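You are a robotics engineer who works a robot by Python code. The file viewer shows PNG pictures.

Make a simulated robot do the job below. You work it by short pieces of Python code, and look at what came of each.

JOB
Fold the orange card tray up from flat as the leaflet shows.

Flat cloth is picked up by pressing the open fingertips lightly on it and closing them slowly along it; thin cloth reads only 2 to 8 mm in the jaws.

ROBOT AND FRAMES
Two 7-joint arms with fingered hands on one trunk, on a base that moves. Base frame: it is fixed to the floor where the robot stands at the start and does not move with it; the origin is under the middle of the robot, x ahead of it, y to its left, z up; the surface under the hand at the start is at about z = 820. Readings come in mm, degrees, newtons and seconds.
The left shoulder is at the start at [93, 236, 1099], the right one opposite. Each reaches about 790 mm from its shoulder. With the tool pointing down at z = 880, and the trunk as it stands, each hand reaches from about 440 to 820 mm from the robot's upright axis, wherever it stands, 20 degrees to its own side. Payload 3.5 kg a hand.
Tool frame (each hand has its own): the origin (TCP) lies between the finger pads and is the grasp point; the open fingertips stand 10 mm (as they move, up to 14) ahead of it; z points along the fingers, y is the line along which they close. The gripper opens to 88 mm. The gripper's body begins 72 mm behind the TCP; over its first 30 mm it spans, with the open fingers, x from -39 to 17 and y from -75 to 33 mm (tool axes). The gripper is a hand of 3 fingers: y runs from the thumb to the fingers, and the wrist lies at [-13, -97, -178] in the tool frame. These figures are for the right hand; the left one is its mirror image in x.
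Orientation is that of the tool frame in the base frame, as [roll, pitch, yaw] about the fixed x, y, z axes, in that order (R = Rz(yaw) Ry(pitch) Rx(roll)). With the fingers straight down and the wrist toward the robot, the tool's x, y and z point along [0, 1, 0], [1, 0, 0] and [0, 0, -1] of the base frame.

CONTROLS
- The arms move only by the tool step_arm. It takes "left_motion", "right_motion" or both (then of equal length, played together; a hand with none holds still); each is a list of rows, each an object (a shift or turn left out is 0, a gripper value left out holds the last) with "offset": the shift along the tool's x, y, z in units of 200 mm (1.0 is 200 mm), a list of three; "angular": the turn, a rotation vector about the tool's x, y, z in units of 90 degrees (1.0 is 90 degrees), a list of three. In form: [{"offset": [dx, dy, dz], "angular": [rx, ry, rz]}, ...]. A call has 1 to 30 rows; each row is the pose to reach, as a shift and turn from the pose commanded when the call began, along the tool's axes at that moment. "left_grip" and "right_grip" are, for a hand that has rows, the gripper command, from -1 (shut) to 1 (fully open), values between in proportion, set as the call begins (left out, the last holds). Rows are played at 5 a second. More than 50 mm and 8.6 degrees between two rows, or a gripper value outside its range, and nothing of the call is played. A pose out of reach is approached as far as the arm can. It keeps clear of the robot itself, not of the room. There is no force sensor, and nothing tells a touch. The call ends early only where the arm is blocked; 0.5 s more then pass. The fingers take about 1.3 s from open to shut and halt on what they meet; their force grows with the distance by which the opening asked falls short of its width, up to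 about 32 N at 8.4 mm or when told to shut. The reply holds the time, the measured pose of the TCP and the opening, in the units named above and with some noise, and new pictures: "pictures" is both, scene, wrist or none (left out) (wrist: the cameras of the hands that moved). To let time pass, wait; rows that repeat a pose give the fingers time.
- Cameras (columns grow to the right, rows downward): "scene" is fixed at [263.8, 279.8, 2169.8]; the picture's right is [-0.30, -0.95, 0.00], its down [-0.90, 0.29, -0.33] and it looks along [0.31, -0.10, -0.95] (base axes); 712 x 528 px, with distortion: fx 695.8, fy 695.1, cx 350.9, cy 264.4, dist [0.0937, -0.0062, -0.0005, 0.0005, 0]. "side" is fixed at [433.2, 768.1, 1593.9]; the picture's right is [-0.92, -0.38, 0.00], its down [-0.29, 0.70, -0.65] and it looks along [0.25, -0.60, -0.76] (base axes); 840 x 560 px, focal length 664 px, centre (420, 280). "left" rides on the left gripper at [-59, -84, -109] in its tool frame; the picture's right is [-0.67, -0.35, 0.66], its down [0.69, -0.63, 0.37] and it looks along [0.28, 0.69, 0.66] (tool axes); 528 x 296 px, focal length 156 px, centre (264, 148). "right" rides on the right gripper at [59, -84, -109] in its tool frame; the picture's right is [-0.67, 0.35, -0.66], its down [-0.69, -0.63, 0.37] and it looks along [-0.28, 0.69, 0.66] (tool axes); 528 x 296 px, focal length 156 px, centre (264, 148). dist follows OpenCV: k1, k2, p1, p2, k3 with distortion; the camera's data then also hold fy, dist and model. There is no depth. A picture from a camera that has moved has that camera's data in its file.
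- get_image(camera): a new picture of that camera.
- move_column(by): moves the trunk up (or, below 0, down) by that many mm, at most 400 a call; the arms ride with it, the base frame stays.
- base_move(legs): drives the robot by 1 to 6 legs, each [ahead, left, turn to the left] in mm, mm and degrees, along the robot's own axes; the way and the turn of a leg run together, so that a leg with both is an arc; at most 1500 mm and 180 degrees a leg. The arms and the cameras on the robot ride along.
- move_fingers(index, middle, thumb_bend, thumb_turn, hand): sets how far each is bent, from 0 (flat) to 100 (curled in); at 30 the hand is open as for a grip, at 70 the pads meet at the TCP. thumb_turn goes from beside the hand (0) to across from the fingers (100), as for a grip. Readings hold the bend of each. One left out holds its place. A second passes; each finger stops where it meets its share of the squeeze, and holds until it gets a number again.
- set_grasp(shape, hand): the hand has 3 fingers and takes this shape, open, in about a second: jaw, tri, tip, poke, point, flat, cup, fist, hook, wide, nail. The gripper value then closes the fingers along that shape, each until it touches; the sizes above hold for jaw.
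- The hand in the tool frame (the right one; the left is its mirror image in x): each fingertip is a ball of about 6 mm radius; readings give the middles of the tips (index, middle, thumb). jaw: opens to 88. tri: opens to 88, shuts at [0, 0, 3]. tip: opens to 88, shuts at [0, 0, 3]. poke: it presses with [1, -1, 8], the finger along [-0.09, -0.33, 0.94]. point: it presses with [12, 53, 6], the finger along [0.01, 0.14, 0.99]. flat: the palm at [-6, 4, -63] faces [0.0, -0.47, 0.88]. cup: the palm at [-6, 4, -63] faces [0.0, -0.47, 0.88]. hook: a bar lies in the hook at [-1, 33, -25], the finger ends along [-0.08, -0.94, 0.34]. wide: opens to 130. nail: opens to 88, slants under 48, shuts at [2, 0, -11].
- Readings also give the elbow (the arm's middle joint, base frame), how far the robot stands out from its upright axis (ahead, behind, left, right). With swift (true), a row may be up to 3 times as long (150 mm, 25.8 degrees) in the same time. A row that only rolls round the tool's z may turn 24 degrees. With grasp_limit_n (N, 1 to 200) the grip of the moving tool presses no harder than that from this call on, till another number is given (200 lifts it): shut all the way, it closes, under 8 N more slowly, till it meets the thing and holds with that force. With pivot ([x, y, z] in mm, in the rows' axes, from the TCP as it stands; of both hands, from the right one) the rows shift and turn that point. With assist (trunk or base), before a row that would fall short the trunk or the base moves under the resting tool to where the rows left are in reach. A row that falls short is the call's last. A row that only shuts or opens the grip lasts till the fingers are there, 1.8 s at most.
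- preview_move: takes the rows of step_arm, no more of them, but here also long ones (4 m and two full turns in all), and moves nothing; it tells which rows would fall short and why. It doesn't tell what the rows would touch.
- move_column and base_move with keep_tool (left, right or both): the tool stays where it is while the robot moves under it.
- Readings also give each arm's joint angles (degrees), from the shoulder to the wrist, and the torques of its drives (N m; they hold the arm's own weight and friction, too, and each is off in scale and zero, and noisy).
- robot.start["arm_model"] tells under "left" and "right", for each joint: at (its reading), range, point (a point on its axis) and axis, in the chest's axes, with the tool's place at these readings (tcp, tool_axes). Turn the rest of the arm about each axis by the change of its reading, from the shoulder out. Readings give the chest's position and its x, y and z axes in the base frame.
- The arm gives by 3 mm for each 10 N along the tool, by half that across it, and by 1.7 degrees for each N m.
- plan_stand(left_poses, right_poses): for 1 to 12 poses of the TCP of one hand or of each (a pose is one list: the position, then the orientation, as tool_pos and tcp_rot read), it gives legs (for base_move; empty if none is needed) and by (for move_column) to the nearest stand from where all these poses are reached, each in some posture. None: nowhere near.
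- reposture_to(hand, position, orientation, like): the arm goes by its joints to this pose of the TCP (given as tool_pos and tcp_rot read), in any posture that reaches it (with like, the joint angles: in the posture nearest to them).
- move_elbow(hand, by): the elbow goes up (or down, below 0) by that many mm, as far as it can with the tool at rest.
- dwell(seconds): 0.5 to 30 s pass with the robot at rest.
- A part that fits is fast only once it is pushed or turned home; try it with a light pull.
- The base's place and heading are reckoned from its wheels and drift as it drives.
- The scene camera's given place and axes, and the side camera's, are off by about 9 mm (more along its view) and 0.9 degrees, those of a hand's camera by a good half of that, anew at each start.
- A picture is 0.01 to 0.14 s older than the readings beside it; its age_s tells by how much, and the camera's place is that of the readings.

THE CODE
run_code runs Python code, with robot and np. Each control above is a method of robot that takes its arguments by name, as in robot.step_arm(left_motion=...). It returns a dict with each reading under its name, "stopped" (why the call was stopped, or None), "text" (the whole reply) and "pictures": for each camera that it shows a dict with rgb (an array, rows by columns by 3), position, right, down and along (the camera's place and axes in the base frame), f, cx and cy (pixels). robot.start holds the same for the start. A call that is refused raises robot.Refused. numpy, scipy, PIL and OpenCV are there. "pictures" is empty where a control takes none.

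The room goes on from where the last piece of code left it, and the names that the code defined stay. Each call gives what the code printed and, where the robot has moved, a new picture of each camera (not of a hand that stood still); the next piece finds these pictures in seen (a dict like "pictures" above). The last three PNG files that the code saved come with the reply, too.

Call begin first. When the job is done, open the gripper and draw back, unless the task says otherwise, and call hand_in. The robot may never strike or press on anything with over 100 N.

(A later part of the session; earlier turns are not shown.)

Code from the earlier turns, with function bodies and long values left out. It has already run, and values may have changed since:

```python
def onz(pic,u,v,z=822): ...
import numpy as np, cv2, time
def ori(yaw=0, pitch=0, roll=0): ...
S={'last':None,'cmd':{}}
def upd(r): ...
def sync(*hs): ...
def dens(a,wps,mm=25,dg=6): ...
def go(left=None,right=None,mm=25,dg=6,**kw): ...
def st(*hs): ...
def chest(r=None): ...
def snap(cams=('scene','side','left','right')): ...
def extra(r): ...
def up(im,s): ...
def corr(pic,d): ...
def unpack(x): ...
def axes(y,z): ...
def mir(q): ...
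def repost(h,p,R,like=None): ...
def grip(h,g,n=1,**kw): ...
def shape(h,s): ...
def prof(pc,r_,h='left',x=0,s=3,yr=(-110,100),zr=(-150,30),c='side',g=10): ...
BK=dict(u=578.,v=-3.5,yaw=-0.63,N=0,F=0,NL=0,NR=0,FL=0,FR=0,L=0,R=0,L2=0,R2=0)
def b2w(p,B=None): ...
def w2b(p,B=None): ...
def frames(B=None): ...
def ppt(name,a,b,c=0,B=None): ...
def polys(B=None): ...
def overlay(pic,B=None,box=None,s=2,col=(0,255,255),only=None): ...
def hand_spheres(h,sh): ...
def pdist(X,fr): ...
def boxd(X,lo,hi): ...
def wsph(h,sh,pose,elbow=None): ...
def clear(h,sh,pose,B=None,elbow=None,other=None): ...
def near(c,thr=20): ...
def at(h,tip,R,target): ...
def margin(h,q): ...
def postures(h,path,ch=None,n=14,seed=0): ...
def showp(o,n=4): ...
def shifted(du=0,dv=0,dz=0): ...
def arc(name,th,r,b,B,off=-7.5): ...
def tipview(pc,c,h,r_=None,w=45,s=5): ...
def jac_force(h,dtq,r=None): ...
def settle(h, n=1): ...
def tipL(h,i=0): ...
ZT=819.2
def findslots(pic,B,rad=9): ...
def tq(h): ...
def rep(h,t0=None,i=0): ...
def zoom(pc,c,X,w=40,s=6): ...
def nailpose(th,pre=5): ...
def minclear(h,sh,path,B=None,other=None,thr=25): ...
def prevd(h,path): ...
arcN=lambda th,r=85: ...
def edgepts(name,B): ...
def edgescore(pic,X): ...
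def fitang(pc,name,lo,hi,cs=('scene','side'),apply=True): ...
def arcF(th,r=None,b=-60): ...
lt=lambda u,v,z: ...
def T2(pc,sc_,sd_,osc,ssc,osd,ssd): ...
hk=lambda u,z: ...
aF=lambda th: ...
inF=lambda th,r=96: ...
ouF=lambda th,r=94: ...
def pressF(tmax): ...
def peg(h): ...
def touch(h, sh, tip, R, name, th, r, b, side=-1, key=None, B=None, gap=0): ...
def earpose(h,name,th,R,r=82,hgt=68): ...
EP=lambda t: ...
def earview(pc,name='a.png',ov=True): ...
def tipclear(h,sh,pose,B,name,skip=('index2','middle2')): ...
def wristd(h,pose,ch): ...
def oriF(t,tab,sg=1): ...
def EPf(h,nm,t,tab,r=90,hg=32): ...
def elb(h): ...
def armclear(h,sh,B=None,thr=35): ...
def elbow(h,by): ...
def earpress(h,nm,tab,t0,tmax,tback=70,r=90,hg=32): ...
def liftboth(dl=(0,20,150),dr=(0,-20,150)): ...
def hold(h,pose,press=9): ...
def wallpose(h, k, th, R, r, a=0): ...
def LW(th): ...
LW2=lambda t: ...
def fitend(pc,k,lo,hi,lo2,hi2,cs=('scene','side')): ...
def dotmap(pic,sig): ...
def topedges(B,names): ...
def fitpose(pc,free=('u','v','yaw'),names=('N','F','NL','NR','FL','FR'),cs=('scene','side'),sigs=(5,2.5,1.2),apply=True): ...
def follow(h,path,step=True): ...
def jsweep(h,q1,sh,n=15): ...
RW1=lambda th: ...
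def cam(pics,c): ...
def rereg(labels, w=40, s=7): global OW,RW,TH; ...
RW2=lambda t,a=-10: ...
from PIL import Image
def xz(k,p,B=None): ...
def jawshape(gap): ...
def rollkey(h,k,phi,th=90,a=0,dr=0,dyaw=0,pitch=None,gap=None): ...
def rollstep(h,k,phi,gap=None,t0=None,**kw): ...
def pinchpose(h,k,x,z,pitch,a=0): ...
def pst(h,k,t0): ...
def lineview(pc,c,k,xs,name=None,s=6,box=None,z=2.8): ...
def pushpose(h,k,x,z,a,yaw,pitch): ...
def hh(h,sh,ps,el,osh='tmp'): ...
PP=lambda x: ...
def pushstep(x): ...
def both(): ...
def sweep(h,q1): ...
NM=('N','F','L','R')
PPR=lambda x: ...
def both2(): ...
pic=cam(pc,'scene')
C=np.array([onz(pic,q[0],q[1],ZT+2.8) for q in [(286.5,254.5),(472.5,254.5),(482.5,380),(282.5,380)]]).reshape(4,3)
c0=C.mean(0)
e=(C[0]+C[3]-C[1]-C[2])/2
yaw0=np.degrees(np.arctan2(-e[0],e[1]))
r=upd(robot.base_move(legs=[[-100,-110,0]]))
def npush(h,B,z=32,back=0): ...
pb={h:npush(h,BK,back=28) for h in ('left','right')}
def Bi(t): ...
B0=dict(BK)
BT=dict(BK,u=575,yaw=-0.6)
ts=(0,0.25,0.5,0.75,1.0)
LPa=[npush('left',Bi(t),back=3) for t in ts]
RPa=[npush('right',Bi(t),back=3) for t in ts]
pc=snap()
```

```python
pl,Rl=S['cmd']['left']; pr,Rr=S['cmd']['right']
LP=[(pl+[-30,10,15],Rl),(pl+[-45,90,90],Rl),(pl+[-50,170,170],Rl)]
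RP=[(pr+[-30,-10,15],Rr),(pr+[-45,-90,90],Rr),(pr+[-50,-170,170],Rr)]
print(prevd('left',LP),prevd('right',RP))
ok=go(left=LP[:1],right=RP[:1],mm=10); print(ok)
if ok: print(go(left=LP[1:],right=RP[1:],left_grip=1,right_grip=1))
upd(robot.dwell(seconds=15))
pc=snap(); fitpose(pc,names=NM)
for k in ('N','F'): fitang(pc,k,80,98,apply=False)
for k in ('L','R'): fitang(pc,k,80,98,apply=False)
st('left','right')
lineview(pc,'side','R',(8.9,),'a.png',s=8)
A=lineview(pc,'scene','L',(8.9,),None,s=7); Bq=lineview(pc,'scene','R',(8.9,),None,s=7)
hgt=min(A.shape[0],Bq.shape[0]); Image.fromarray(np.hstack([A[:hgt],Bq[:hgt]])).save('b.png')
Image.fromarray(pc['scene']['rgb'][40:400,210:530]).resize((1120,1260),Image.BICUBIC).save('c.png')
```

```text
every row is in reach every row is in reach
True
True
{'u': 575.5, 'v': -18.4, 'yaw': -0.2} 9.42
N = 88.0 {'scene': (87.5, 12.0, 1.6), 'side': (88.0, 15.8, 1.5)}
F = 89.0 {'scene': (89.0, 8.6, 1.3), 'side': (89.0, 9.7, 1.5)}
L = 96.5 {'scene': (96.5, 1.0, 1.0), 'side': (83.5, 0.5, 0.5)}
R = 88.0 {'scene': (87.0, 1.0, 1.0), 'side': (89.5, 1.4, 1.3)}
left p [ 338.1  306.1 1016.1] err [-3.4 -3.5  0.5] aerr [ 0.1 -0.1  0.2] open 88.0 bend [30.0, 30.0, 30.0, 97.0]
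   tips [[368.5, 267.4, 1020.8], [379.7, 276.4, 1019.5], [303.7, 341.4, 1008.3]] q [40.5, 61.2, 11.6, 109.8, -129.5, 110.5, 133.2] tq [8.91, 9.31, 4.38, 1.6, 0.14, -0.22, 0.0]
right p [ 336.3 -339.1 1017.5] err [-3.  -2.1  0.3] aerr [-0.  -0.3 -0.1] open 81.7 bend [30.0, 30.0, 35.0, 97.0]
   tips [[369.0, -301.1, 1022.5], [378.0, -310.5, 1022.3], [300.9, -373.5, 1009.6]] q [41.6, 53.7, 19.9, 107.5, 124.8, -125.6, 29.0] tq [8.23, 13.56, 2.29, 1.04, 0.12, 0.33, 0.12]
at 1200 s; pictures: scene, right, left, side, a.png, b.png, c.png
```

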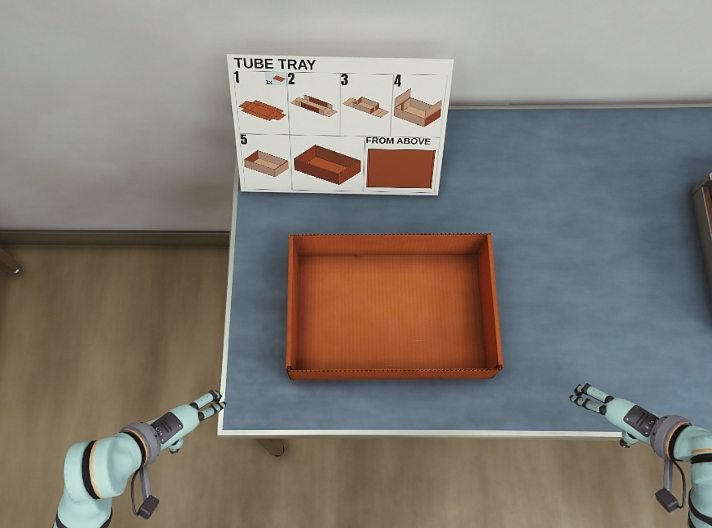

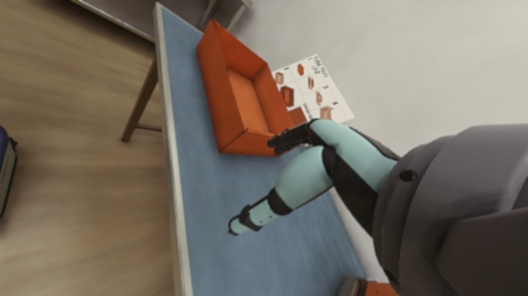

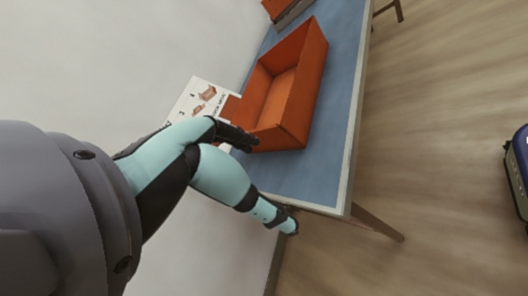

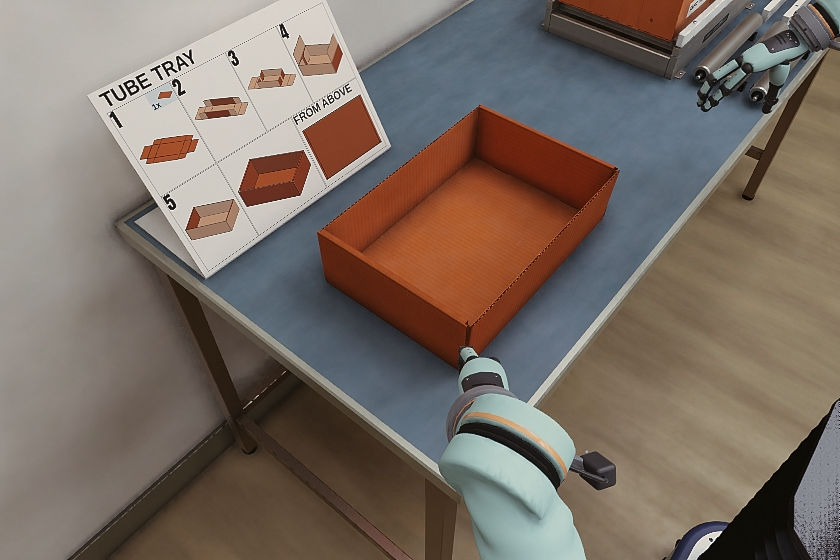

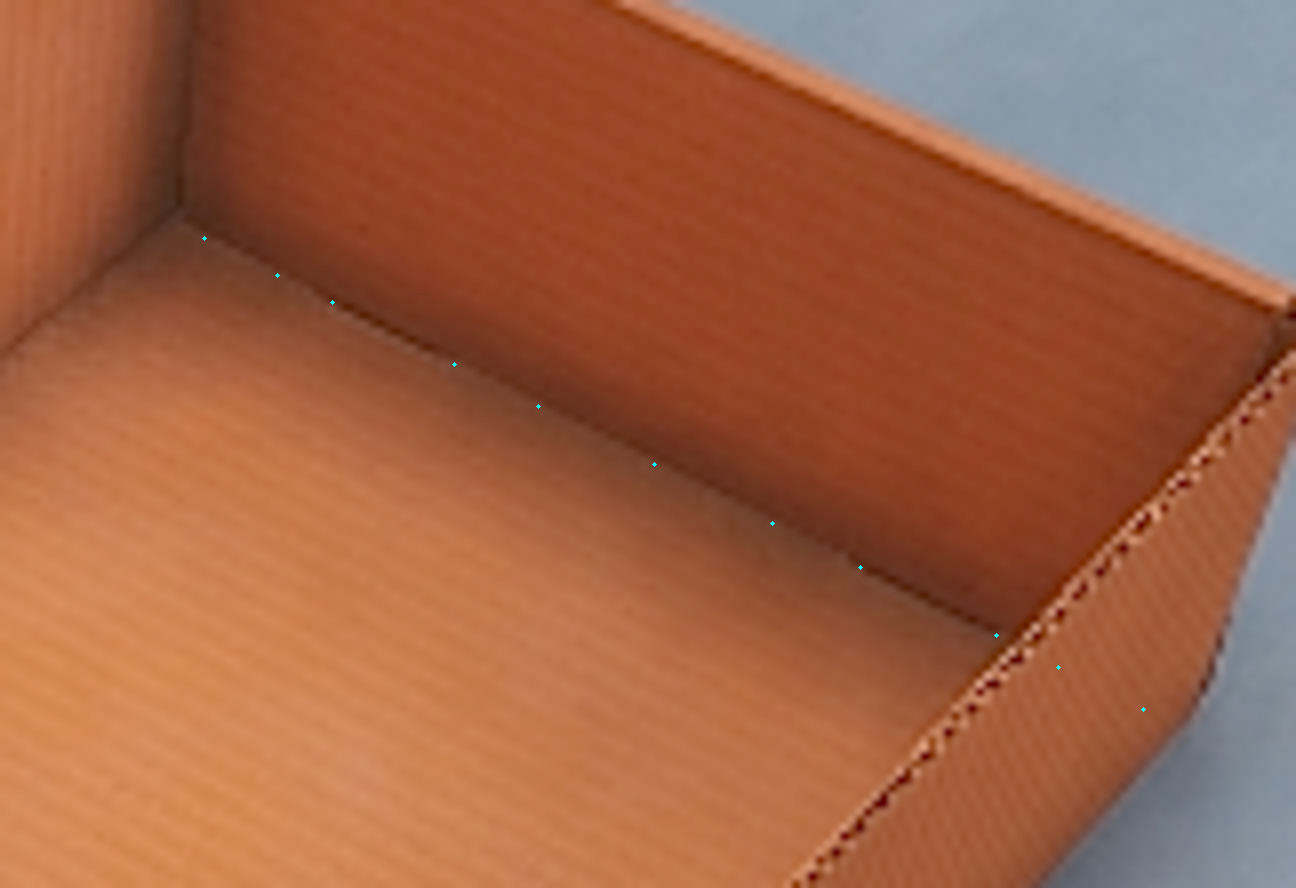

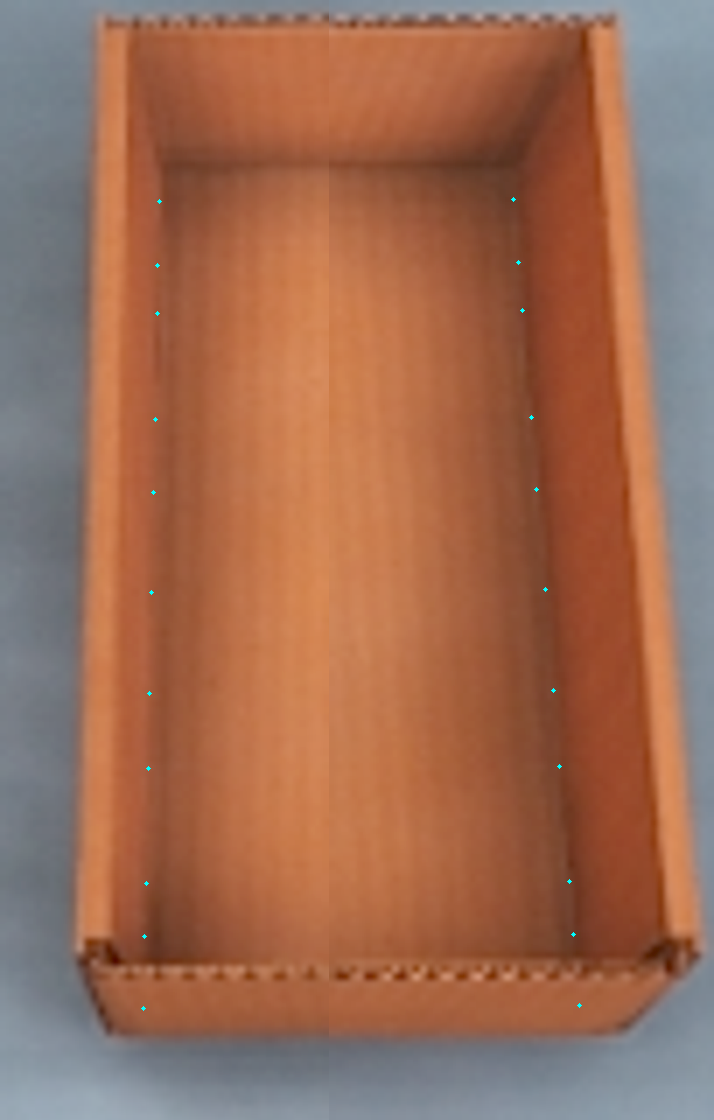

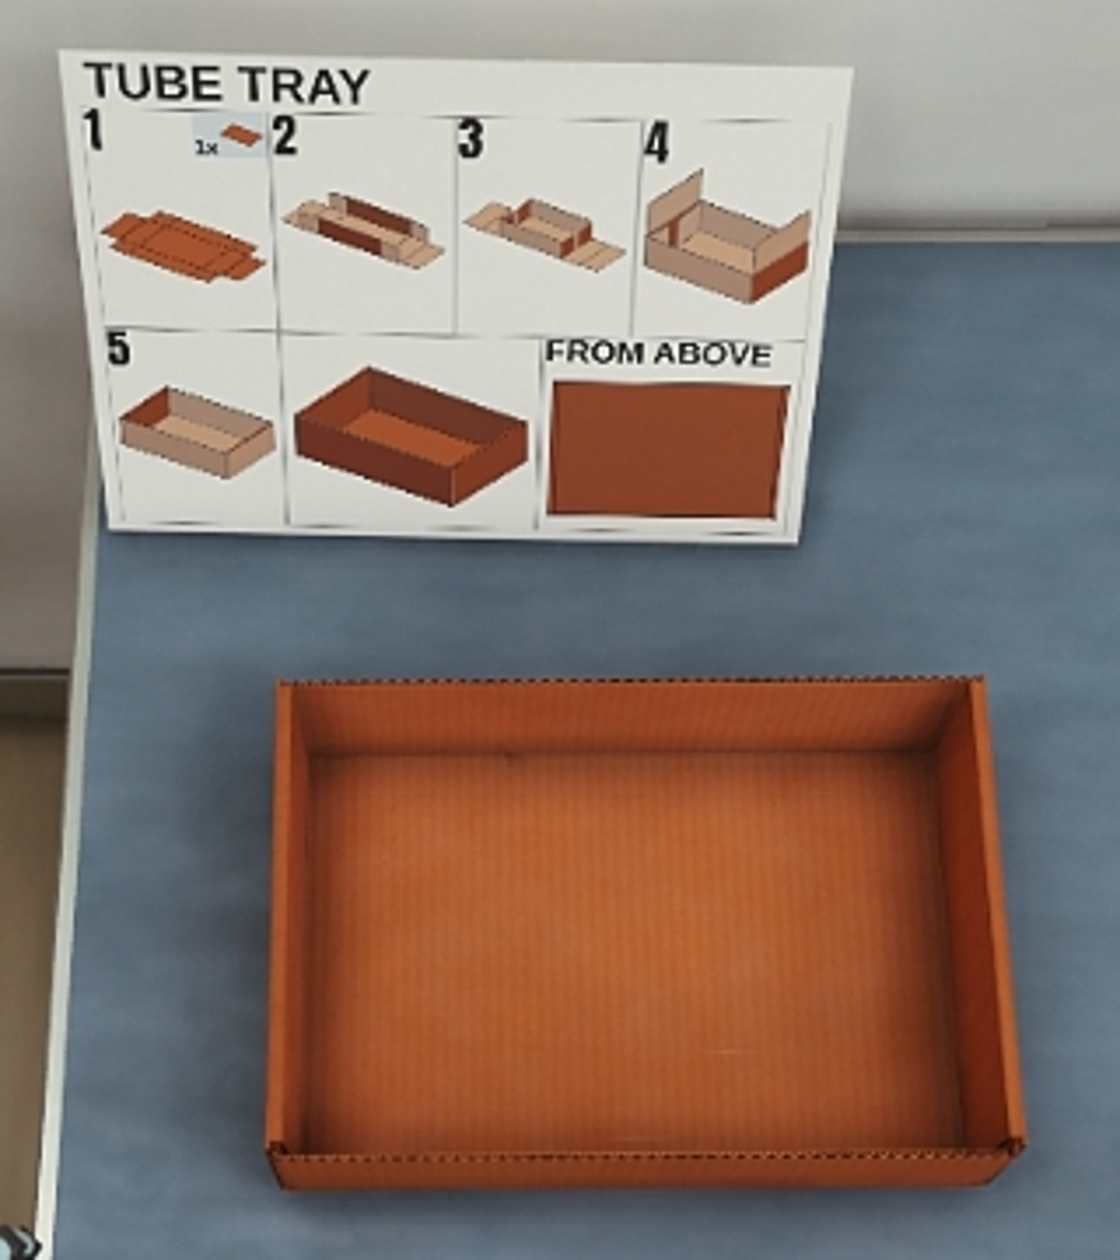

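Request:
hand_in()

```text
Handed in.
```

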